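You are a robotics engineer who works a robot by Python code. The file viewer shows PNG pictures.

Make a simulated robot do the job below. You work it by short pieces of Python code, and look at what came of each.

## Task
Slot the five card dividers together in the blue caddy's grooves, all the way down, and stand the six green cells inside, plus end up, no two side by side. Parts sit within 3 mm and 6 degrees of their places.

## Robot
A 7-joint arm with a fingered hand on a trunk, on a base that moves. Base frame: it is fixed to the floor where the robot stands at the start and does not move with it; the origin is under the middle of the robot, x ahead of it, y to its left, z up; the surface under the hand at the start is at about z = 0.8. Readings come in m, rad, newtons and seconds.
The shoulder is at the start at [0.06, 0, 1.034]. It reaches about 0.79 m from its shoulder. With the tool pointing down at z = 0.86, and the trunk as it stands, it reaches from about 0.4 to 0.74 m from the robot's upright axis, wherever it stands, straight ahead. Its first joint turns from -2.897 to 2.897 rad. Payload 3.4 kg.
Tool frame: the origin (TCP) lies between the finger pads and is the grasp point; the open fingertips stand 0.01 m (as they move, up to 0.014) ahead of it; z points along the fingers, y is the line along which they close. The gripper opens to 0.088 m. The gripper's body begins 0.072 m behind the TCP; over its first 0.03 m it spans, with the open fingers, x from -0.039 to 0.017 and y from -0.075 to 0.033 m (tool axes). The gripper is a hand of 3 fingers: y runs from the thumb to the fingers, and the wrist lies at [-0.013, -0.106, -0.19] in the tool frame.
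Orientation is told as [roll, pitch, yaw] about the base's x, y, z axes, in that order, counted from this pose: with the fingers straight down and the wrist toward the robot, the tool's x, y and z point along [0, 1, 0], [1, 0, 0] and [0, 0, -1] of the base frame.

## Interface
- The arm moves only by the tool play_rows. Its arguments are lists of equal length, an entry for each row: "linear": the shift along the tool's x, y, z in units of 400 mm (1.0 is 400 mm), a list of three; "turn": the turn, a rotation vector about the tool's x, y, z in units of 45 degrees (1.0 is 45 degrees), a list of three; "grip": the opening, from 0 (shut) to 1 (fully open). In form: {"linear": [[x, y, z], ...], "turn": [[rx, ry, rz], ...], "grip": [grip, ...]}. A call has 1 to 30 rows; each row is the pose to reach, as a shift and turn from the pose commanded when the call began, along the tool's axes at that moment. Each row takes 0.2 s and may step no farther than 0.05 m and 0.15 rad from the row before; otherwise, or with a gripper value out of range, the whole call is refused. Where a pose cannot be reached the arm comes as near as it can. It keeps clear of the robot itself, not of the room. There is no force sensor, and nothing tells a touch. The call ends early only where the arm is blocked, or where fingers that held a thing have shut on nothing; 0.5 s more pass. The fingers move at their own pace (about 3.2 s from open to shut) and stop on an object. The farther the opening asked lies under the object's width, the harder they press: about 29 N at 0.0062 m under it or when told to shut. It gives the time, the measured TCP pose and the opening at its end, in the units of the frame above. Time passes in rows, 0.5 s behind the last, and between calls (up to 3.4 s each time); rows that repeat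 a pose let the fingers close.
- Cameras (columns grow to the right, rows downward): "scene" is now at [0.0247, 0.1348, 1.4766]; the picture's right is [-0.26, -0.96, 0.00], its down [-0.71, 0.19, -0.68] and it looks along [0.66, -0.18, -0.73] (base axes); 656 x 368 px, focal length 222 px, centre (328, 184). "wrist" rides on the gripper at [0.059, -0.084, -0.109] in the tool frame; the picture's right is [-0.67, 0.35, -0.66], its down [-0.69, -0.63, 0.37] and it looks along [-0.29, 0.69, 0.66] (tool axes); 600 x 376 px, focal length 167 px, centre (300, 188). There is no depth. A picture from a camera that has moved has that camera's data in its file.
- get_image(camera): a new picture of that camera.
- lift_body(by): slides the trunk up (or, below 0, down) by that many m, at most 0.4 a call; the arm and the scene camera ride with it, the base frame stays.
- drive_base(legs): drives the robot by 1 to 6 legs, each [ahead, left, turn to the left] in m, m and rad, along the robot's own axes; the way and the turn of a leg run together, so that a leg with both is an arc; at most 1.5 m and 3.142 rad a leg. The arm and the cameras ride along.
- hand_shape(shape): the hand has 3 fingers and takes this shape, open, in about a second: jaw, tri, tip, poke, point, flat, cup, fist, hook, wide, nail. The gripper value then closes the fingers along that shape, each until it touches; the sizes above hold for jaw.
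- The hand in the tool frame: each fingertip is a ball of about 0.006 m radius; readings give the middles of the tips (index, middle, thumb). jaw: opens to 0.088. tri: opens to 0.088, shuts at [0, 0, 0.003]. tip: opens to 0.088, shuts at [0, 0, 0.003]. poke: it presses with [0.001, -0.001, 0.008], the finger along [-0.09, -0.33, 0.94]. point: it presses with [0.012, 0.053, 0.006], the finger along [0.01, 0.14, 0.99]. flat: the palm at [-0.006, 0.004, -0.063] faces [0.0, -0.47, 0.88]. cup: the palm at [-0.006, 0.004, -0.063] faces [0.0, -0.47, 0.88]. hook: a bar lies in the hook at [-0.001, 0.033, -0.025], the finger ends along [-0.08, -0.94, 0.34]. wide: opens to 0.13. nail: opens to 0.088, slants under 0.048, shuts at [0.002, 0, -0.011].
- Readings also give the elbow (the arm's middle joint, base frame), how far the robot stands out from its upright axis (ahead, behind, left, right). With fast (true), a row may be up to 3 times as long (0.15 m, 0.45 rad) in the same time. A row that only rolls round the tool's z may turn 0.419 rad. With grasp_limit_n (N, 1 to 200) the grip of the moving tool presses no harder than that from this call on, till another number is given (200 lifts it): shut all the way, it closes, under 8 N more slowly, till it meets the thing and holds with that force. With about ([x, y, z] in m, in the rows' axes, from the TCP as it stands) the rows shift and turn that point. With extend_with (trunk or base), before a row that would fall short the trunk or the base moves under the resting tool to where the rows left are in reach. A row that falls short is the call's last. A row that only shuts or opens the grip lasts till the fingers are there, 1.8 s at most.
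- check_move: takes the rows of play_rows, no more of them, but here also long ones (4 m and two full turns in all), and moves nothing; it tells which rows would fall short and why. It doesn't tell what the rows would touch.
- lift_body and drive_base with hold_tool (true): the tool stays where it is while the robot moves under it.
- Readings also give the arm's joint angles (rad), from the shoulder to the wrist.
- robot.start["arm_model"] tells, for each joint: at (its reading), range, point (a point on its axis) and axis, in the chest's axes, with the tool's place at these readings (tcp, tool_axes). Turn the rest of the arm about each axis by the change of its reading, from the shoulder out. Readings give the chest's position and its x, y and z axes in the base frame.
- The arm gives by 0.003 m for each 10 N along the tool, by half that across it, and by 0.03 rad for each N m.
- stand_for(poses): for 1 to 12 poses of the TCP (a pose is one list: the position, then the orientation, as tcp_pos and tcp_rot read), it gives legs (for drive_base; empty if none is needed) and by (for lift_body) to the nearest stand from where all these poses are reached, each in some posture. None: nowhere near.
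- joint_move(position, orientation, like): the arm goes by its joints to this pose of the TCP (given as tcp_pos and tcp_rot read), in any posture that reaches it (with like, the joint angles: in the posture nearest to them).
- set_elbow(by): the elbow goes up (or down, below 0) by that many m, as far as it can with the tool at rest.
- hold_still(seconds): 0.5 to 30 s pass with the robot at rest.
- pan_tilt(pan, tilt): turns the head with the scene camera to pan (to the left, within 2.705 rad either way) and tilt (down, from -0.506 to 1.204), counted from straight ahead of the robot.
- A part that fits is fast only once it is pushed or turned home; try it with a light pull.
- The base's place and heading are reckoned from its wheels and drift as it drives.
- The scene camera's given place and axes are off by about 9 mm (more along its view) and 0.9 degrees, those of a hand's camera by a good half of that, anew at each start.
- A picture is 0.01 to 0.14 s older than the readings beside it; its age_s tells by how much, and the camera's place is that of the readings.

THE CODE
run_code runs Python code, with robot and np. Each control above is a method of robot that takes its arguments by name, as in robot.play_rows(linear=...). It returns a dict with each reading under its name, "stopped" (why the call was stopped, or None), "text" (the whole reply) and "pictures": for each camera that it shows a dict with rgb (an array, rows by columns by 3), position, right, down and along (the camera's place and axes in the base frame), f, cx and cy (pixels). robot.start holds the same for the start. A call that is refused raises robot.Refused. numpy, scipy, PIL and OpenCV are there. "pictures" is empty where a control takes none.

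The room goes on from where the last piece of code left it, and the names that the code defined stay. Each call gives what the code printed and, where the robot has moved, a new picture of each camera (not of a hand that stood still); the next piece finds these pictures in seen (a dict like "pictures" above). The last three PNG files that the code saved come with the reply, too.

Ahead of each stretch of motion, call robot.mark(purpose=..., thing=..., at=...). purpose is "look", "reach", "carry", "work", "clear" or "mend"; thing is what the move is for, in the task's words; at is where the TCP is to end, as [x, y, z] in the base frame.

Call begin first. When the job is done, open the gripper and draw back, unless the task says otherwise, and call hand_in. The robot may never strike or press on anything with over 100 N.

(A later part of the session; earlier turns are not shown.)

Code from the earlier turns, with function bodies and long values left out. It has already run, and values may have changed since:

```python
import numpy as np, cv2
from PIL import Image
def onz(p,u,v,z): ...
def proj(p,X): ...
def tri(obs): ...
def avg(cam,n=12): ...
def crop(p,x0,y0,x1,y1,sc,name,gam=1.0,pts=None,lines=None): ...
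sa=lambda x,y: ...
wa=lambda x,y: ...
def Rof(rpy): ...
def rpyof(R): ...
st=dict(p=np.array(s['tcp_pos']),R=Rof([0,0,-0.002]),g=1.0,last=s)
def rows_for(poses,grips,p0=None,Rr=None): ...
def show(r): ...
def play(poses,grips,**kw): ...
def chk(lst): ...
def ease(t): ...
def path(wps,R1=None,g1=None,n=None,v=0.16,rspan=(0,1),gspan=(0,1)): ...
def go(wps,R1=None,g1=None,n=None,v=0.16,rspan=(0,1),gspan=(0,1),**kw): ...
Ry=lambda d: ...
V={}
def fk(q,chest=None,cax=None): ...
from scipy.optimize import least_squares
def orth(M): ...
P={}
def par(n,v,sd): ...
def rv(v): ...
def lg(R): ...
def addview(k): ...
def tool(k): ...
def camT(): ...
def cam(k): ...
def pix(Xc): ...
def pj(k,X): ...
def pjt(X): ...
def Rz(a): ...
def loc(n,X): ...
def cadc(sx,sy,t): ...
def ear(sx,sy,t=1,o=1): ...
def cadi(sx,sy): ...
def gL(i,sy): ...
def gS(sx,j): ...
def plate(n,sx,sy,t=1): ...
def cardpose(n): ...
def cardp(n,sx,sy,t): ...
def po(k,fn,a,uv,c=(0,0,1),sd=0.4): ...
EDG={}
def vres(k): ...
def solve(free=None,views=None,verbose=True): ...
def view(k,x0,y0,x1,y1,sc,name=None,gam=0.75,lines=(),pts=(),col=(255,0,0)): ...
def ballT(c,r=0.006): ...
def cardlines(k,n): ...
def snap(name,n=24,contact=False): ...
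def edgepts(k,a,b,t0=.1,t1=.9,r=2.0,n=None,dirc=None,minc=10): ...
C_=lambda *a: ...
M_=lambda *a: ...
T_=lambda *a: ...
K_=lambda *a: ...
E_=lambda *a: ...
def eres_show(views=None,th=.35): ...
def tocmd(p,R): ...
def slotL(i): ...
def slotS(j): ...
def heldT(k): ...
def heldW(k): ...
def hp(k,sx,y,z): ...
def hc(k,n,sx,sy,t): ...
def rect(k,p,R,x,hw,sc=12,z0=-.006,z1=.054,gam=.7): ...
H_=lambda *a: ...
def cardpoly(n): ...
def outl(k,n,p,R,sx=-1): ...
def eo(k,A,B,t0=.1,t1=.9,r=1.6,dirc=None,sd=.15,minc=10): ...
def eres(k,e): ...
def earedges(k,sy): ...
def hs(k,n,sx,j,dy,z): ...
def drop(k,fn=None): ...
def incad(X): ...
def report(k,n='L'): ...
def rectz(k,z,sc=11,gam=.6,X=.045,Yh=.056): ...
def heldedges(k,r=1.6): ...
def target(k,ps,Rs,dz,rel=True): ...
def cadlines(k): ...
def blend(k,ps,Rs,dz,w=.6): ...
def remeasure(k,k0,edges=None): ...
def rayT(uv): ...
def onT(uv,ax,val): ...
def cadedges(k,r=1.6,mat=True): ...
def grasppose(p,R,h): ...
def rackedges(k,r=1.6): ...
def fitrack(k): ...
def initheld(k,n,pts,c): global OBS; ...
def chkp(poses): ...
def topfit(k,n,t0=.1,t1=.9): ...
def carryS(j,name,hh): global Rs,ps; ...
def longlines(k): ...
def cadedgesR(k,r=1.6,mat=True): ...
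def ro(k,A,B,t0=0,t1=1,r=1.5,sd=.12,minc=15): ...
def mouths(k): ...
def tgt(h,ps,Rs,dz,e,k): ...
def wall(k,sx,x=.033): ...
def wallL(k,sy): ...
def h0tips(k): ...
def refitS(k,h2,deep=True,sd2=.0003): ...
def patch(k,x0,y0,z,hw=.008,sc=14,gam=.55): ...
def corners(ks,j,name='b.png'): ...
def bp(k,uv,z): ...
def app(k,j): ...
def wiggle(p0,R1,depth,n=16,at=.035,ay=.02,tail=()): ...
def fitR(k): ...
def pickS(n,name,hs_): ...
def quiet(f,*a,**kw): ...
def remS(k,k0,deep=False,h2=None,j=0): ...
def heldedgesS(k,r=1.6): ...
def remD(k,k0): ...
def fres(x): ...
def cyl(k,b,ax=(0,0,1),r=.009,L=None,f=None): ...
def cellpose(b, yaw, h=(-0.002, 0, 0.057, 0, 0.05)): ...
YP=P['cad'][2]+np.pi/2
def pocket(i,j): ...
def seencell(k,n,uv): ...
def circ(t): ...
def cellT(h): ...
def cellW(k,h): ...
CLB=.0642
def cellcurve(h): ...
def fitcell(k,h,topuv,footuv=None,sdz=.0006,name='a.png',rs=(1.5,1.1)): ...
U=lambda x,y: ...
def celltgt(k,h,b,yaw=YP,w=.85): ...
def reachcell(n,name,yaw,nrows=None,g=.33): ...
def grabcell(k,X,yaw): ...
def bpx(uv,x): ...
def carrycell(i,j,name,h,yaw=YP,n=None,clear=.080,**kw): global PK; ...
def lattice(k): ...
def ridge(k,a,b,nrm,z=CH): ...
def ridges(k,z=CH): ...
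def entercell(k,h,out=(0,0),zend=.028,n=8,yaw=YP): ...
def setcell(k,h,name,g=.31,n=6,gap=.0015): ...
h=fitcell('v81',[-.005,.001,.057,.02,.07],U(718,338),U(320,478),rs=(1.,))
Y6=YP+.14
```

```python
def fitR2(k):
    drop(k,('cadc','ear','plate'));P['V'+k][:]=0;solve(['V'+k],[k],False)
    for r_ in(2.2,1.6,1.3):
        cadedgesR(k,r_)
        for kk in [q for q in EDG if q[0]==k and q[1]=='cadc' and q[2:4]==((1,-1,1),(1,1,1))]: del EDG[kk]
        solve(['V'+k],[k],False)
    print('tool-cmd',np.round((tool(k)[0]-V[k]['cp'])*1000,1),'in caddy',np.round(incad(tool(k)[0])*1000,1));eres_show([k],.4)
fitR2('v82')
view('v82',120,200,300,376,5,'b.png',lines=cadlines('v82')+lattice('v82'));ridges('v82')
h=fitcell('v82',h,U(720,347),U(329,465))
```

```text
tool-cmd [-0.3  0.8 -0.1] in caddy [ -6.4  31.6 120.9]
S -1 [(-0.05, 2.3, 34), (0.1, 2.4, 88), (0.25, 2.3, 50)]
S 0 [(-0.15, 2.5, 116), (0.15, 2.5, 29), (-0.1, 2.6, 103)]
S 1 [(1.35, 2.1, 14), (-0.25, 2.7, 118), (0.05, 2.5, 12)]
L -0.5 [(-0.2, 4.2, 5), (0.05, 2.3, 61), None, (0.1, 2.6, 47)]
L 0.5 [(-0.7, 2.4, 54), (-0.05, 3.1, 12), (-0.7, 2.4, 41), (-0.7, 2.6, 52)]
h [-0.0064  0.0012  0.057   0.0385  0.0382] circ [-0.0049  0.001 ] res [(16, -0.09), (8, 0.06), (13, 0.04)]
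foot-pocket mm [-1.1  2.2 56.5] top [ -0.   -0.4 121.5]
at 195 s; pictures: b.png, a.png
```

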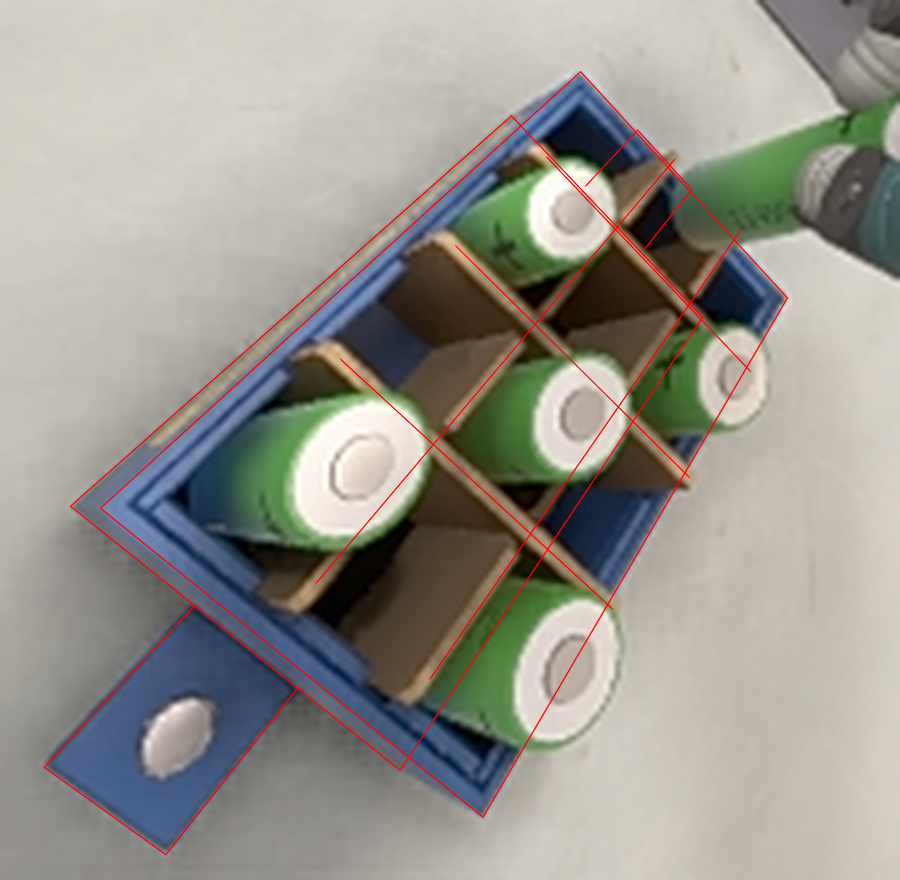

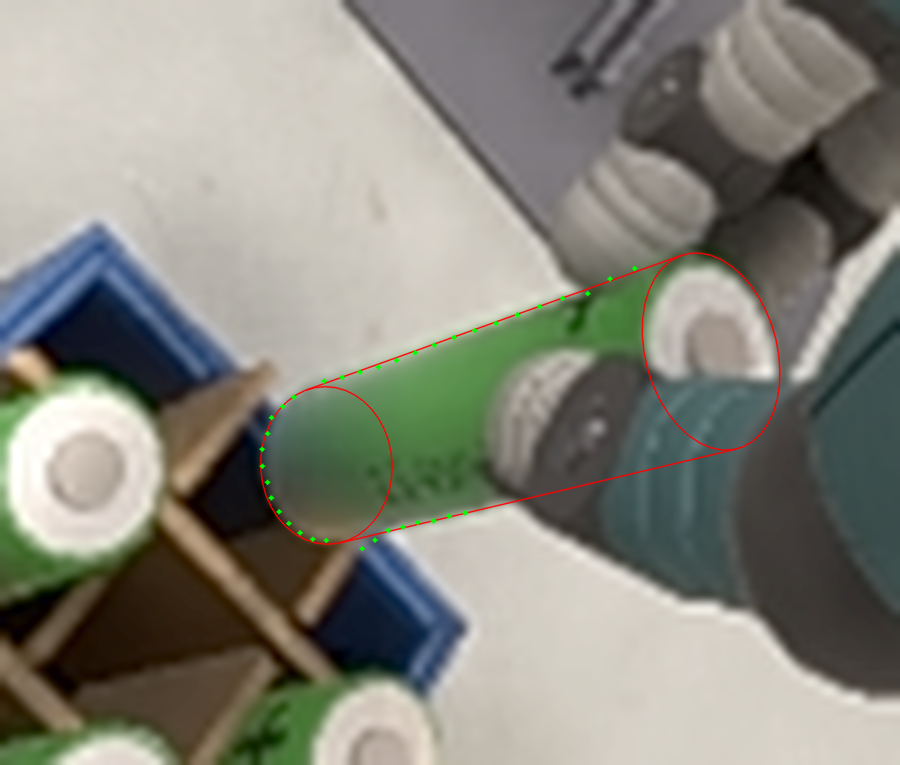

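```python
r=entercell('v82',h,(0,1),.030,8,Y6)
snap('v83');fitR2('v83')
view('v83',120,200,300,376,5,'a.png',lines=cadlines('v83')+lattice('v83'))
view('v83',225,190,325,275,9,'b.png',lines=cyl('v83',*cellW('v83',h),L=CLB));
```

```text
stopped None t 197.3 pos [0.5016, 0.1127, 0.8949] rot [-0.035, -0.041, 1.575] w 0.0089
  cmd [0.5007 0.1125 0.896 ] [-0.0385 -0.0382  1.5734] err mm [ 0.9  0.2 -1.1] q [0.796, 1.004, 1.182, 1.59, -0.264, 0.929, -1.365]
  tips [[0.0051, 0.0084, 0.0031], [-0.0084, 0.013, 0.004], [0.0006, -0.0112, 0.0031]] chest [0.0003, -0.0006, 1.0358] base [-0.0036, -0.005, -0.002]
cam in tool [ 0.0586 -0.0846 -0.1095] [-0.6691  0.3501 -0.6556] [-0.283   0.6957  0.6604]
tool-cmd [ 0.7  0.9 -1.2] in caddy [-5.7 31.5 93.5]
('v83', 'cadc', (1, -1, 0), (1, -1, 1), 0.15) [-0.42 -0.16]
at 197 s; pictures: scene, wrist, a.png, b.png
```

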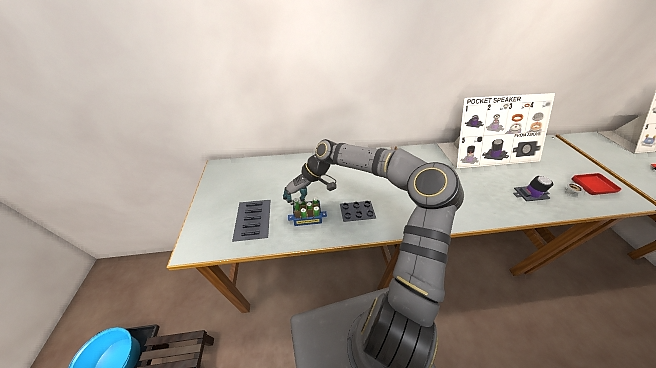

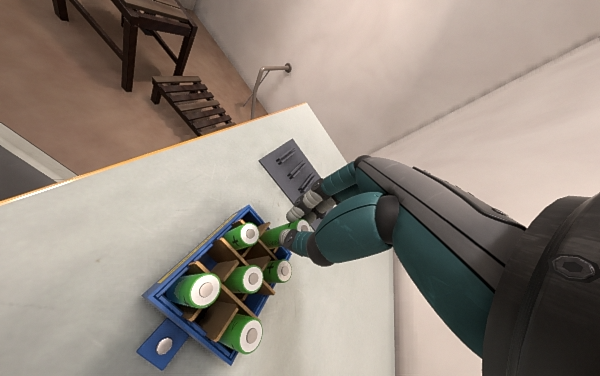

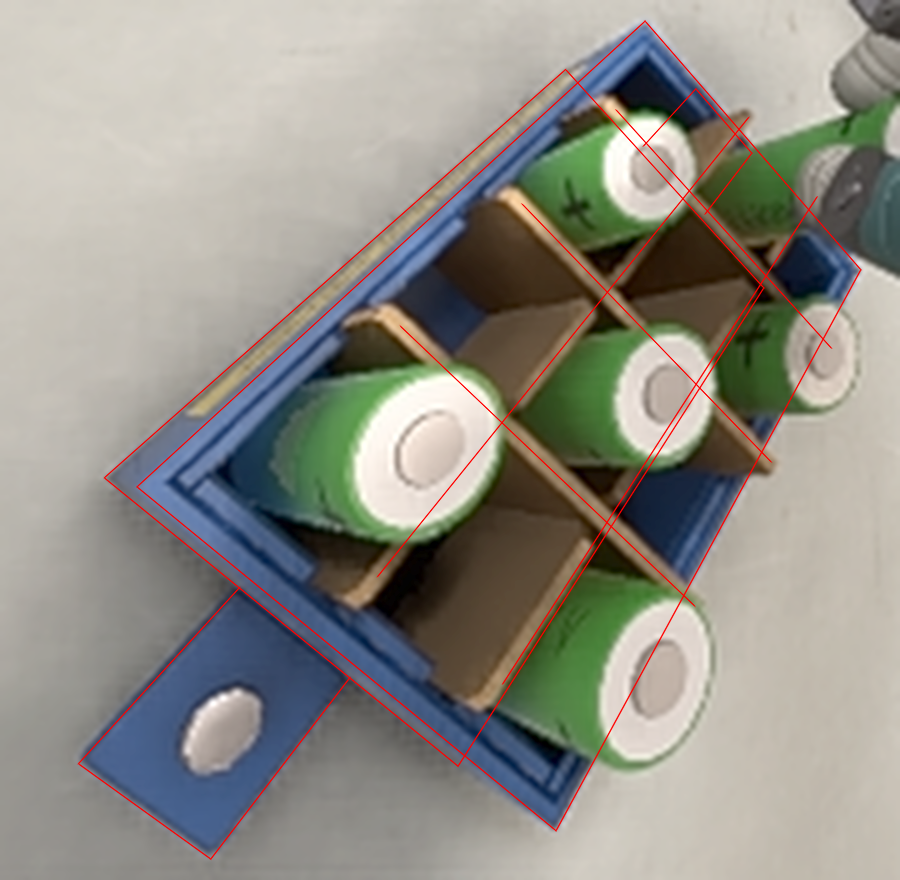

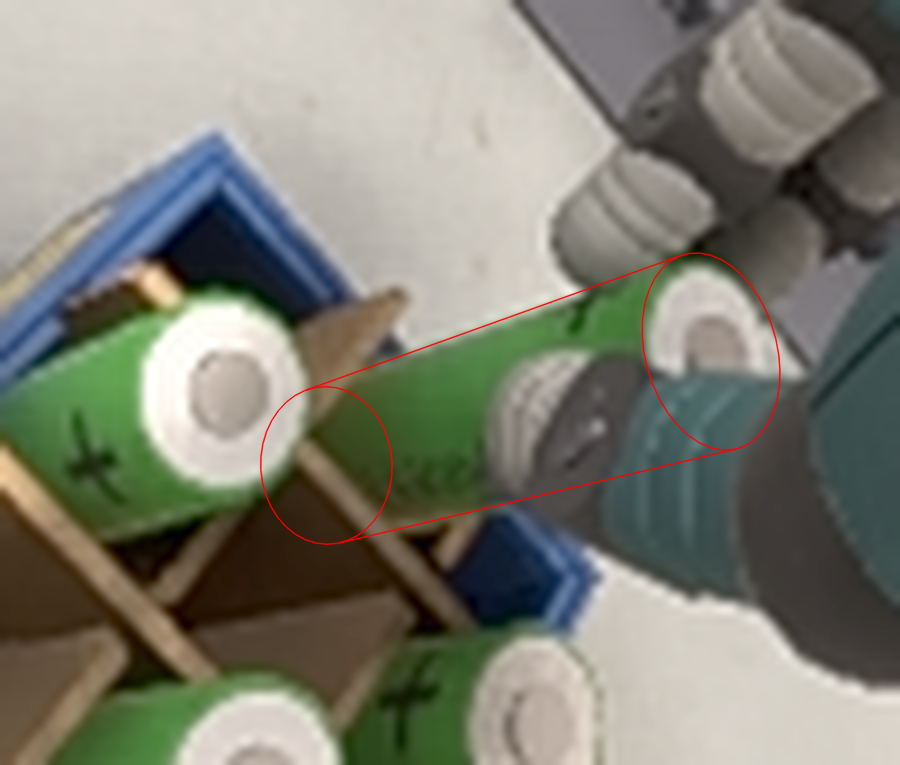

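```python
r=setcell('v83',h,'green cell 6',.29,6)
snap('v84');fitR2('v84')
view('v84',150,190,330,376,5,'a.png',lines=cadlines('v84')+cyl('v84',PK,L=CLB)[1:2]);
```

```text
foot-pocket [ 0.4 -0.  29.1]
stopped None t 198.9 pos [0.4998, 0.1128, 0.8668] rot [-0.036, -0.041, 1.579] w 0.0089
  cmd [0.5003 0.1124 0.8685] [-0.0385 -0.0382  1.5734] err mm [-0.5  0.4 -1.7] q [0.78, 1.049, 1.14, 1.604, -0.286, 0.876, -1.389]
  tips [[0.0051, 0.0084, 0.0031], [-0.0084, 0.013, 0.004], [0.0006, -0.0112, 0.0031]] chest [0.0003, -0.0006, 1.0358] base [-0.0036, -0.005, -0.002]
stopped None t 200.2 pos [0.4997, 0.1128, 0.8669] rot [-0.036, -0.041, 1.578] w 0.0246
  cmd [0.5003 0.1124 0.8685] [-0.0385 -0.0382  1.5734] err mm [-0.6  0.4 -1.6] q [0.782, 1.049, 1.14, 1.604, -0.286, 0.876, -1.389]
  tips [[0.0044, 0.0178, 0.0025], [-0.0101, 0.0193, 0.003], [0.0001, -0.0192, 0.0036]] chest [0.0003, -0.0006, 1.0358] base [-0.0036, -0.005, -0.002]
cam in tool [ 0.0571 -0.0842 -0.1094] [-0.6699  0.3489 -0.6553] [-0.2837  0.6954  0.6604]
tool-cmd [ 0.6  0.7 -1.8] in caddy [-6.1 31.1 65.3]
('v84', 'ear', (-1, -1, 0), (1, -1, 0), 0.1) [0.46 0.33]
at 200 s; pictures: scene, wrist, a.png
```

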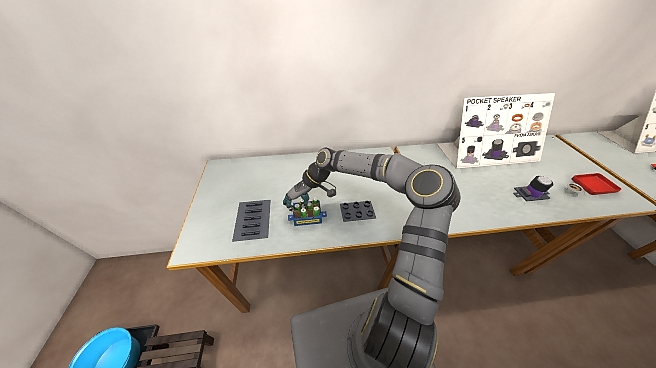

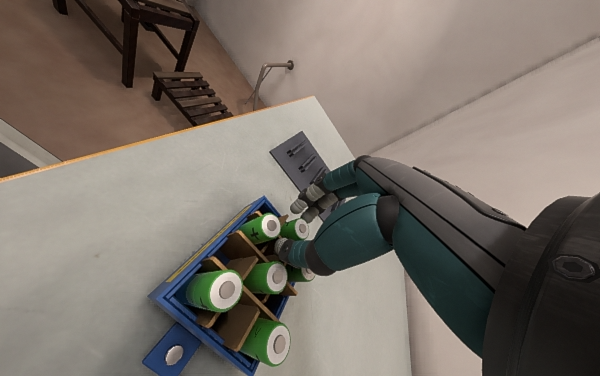

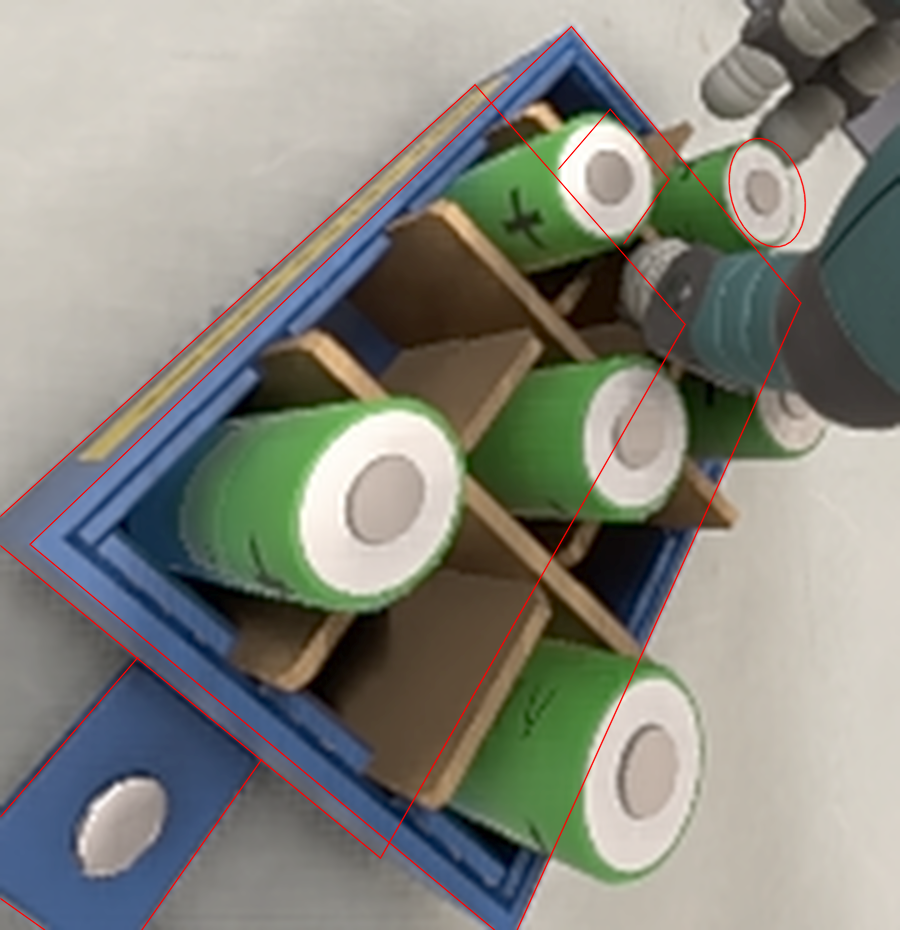

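```python
E=np.array([.495,0.0,.995]);p0=st['p'].copy()
robot.mark(purpose='clear',thing='green cell 6 and the blue caddy',at=E.tolist())
po_,gr=path([p0+[0,0,.025],p0+[0,-.012,.06],E],None,1.0,n=14,gspan=(.28,.9))
chkp(po_)
r=play(po_,gr)
snap('v85');fitR2('v85')
PKS=[(1,-1.5),(-1,-1.5),(0,-.5),(1,.5),(-1,.5),(0,1.5)]
c=pj('v85',[pocket(0,0)+[0,0,.04]])[0];x0,y0=int(c[0]-50),int(c[1]-50);print(x0,y0)
view('v85',x0,y0,x0+100,y0+100,9,'a.png')
view('v85',x0,y0,x0+100,y0+100,9,'b.png',lines=cadlines('v85')+lattice('v85')+[cyl('v85',pocket(*q),L=CLB)[1] for q in PKS]);
```

```text
every row is in reach
fingertips at the last pose, as now bent (base frame): [[0.49, 0.019, 0.991], [0.505, 0.02, 0.991], [0.496, -0.018, 0.99]]
stopped None t 203.5 pos [0.4943, 0.0007, 0.9933] rot [-0.036, -0.041, 1.578] w 0.08
  cmd [0.495 0.    0.995] [-0.0385 -0.0382  1.5734] err mm [-0.7  0.7 -1.7] q [1.047, 0.909, 1.318, 1.422, -0.192, 1.306, -1.47]
  tips [[0.0046, 0.0502, 0.002], [-0.0087, 0.0507, 0.0022], [-0.0005, -0.0504, 0.001]] chest [0.0002, -0.0007, 1.036] base [-0.0036, -0.005, -0.002]
cam in tool [ 0.0571 -0.0847 -0.1101] [-0.6699  0.348  -0.6558] [-0.2845  0.6956  0.6597]
tool-cmd [ 0.2  0.  -1.1] in caddy [  3.4 -81.8 192.6]
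206 161
at 204 s; pictures: scene, wrist, a.png, b.png
```

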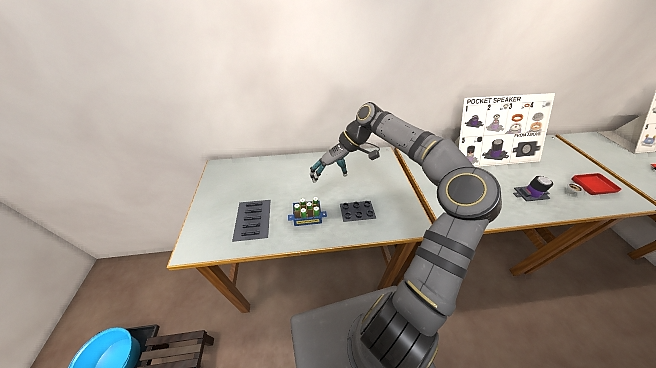

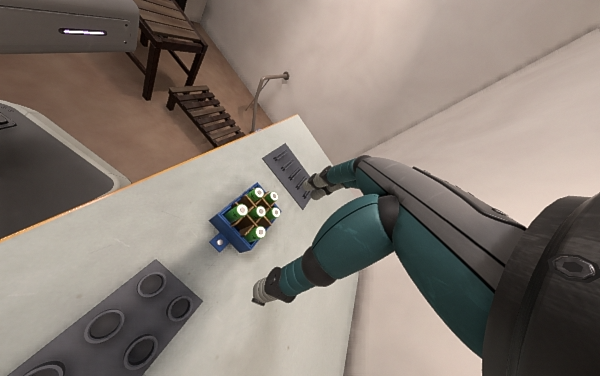

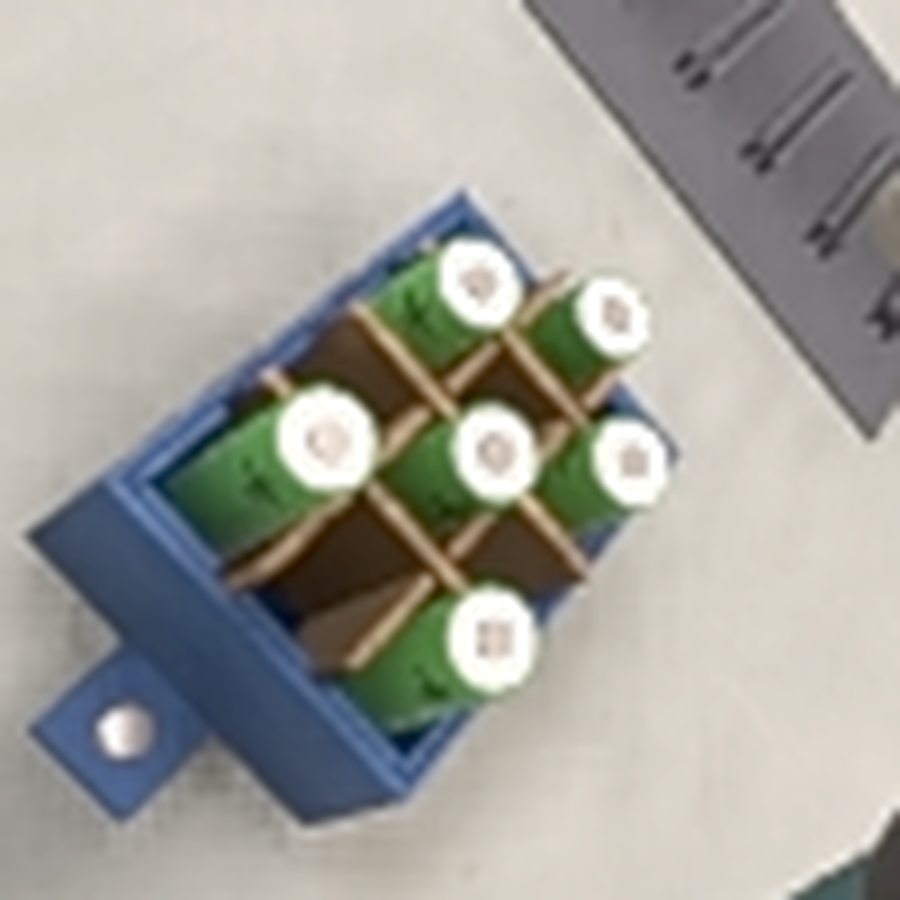

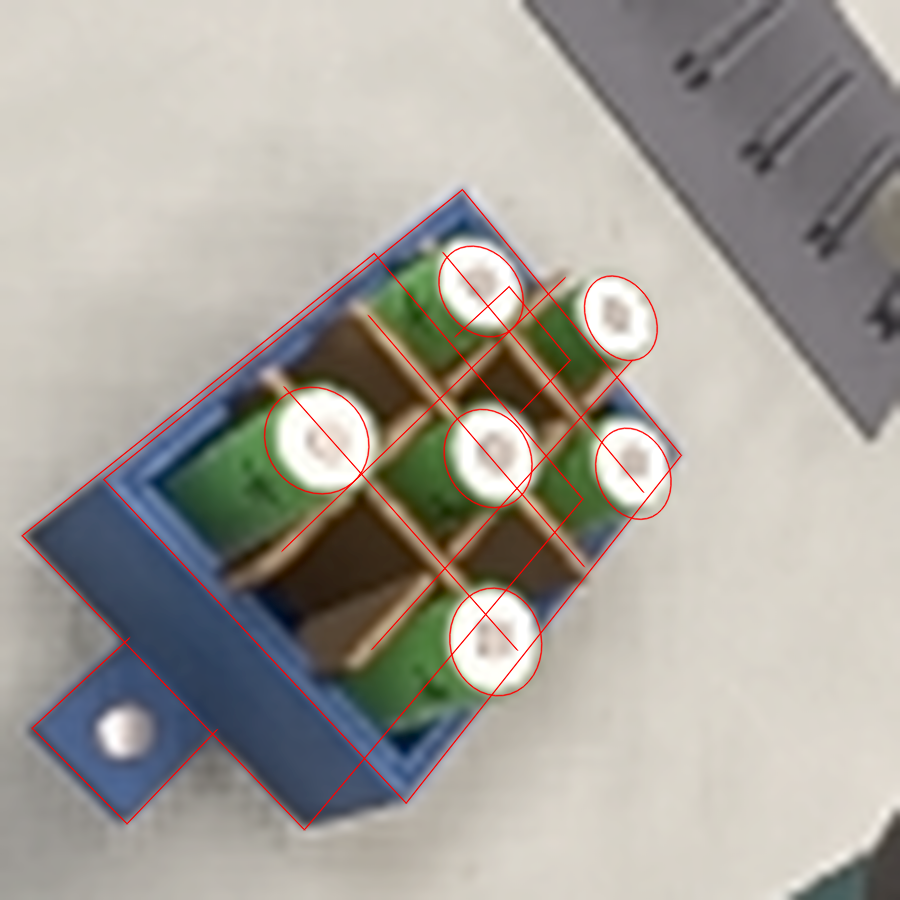

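```python
A=lambda x,y:(206+x/9,161+y/9);B=lambda x,y:(150+x/5,190+y/5);C=lambda x,y:(120+x/5,200+y/5)
obs={(1,-1.5):{'v85':A(494,638),'v84':B(652,771),'v83':C(661,679),'v82':C(571,668)},
(-1,-1.5):{'v85':A(330,439),'v84':B(388,498),'v83':C(433,448),'v82':C(363,465)},
(0,-.5):{'v85':A(497,452),'v84':B(640,435),'v83':C(670,396),'v82':C(584,413)},
(1,.5):{'v85':A(634,461),'v83':C(827,353),'v82':C(736,374)},
(-1,.5):{'v85':A(481,284),'v84':B(610,177),'v83':C(652,168),'v82':C(573,210)},
(0,1.5):{'v85':A(617,315),'v84':B(764,191)}}
for q,o in obs.items():
    f=lambda X:np.concatenate([pj(k,[X])[0]-uv for k,uv in o.items()])
    s=least_squares(f,pocket(*q)+[0,0,.065],x_scale=.001)
    print(q,'nub - pocket floor centre mm',np.round((incad(s.x)-incad(pocket(*q)))*1000,1),'res px',round(float(abs(s.fun).max()),2))
for k in('v83','v85'):print(k);ridges(k)
s=V['v85s']['rgb'];Image.fromarray(cv2.resize(s[180:250,220:400].astype(np.uint8),None,fx=6,fy=6,interpolation=cv2.INTER_LANCZOS4)).save('a.png')
```

```text
(1, -1.5) nub - pocket floor centre mm [-1.2 -0.7 66. ] res px 0.24
(-1, -1.5) nub - pocket floor centre mm [ 1.   0.8 65.8] res px 0.08
(0, -0.5) nub - pocket floor centre mm [ 0.1  0.9 65.9] res px 0.44
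(1, 0.5) nub - pocket floor centre mm [-2.3  0.4 65.9] res px 0.15
(-1, 0.5) nub - pocket floor centre mm [-1.4 -0.3 65.8] res px 0.09
(0, 1.5) nub - pocket floor centre mm [-1.3 -1.5 65. ] res px 0.09
v83
S -1 [(0.05, 2.3, 39), (0.1, 2.4, 93), (0.2, 2.4, 57)]
S 0 [(-0.2, 2.4, 115), (0.0, 2.6, 30), (-0.1, 2.4, 63)]
S 1 [(1.3, 3.2, 5), (-0.45, 2.5, 65), (-0.2, 2.6, 12)]
L -0.5 [(0.3, 3.6, 10), (-0.05, 2.3, 41), None, (0.0, 2.4, 19)]
L 0.5 [(-0.8, 2.4, 53), (-0.05, 3.7, 10), (-0.75, 2.3, 8), (-0.65, 2.7, 29)]
v85
S -1 [(-0.25, 3.9, 12), (-0.1, 3.2, 118), (0.35, 2.7, 16)]
S 0 [(-0.15, 3.3, 116), None, (-0.05, 3.3, 110)]
S 1 [(-2.15, 1.7, 1), (-0.4, 3.4, 91), (-1.3, 2.6, 7)]
L -0.5 [(0.4, 2.6, 32), (-0.2, 3.0, 62), (-0.05, 2.9, 100), (0.45, 2.7, 31)]
L 0.5 [(-0.65, 2.7, 92), (-0.55, 2.7, 46), (-0.75, 3.3, 20), (-0.3, 3.2, 70)]
at 204 s; pictures: a.png
```

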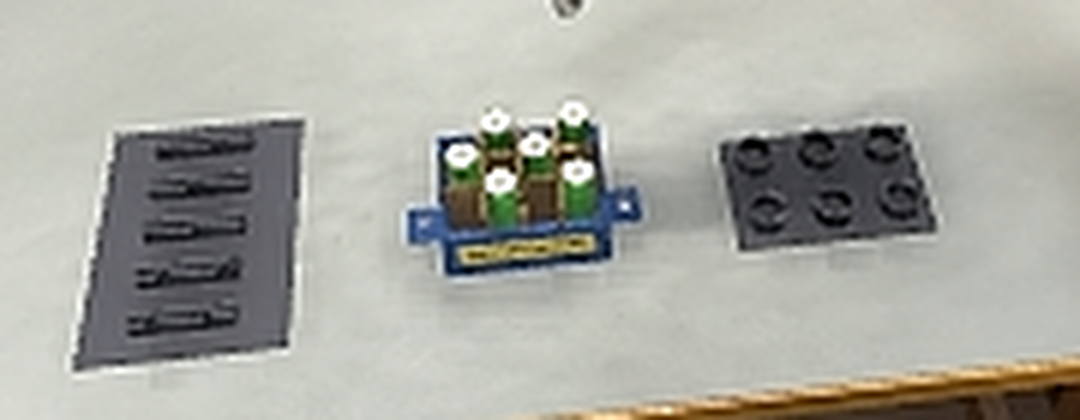

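Request:
hand_in()

```text
Handed in.
```

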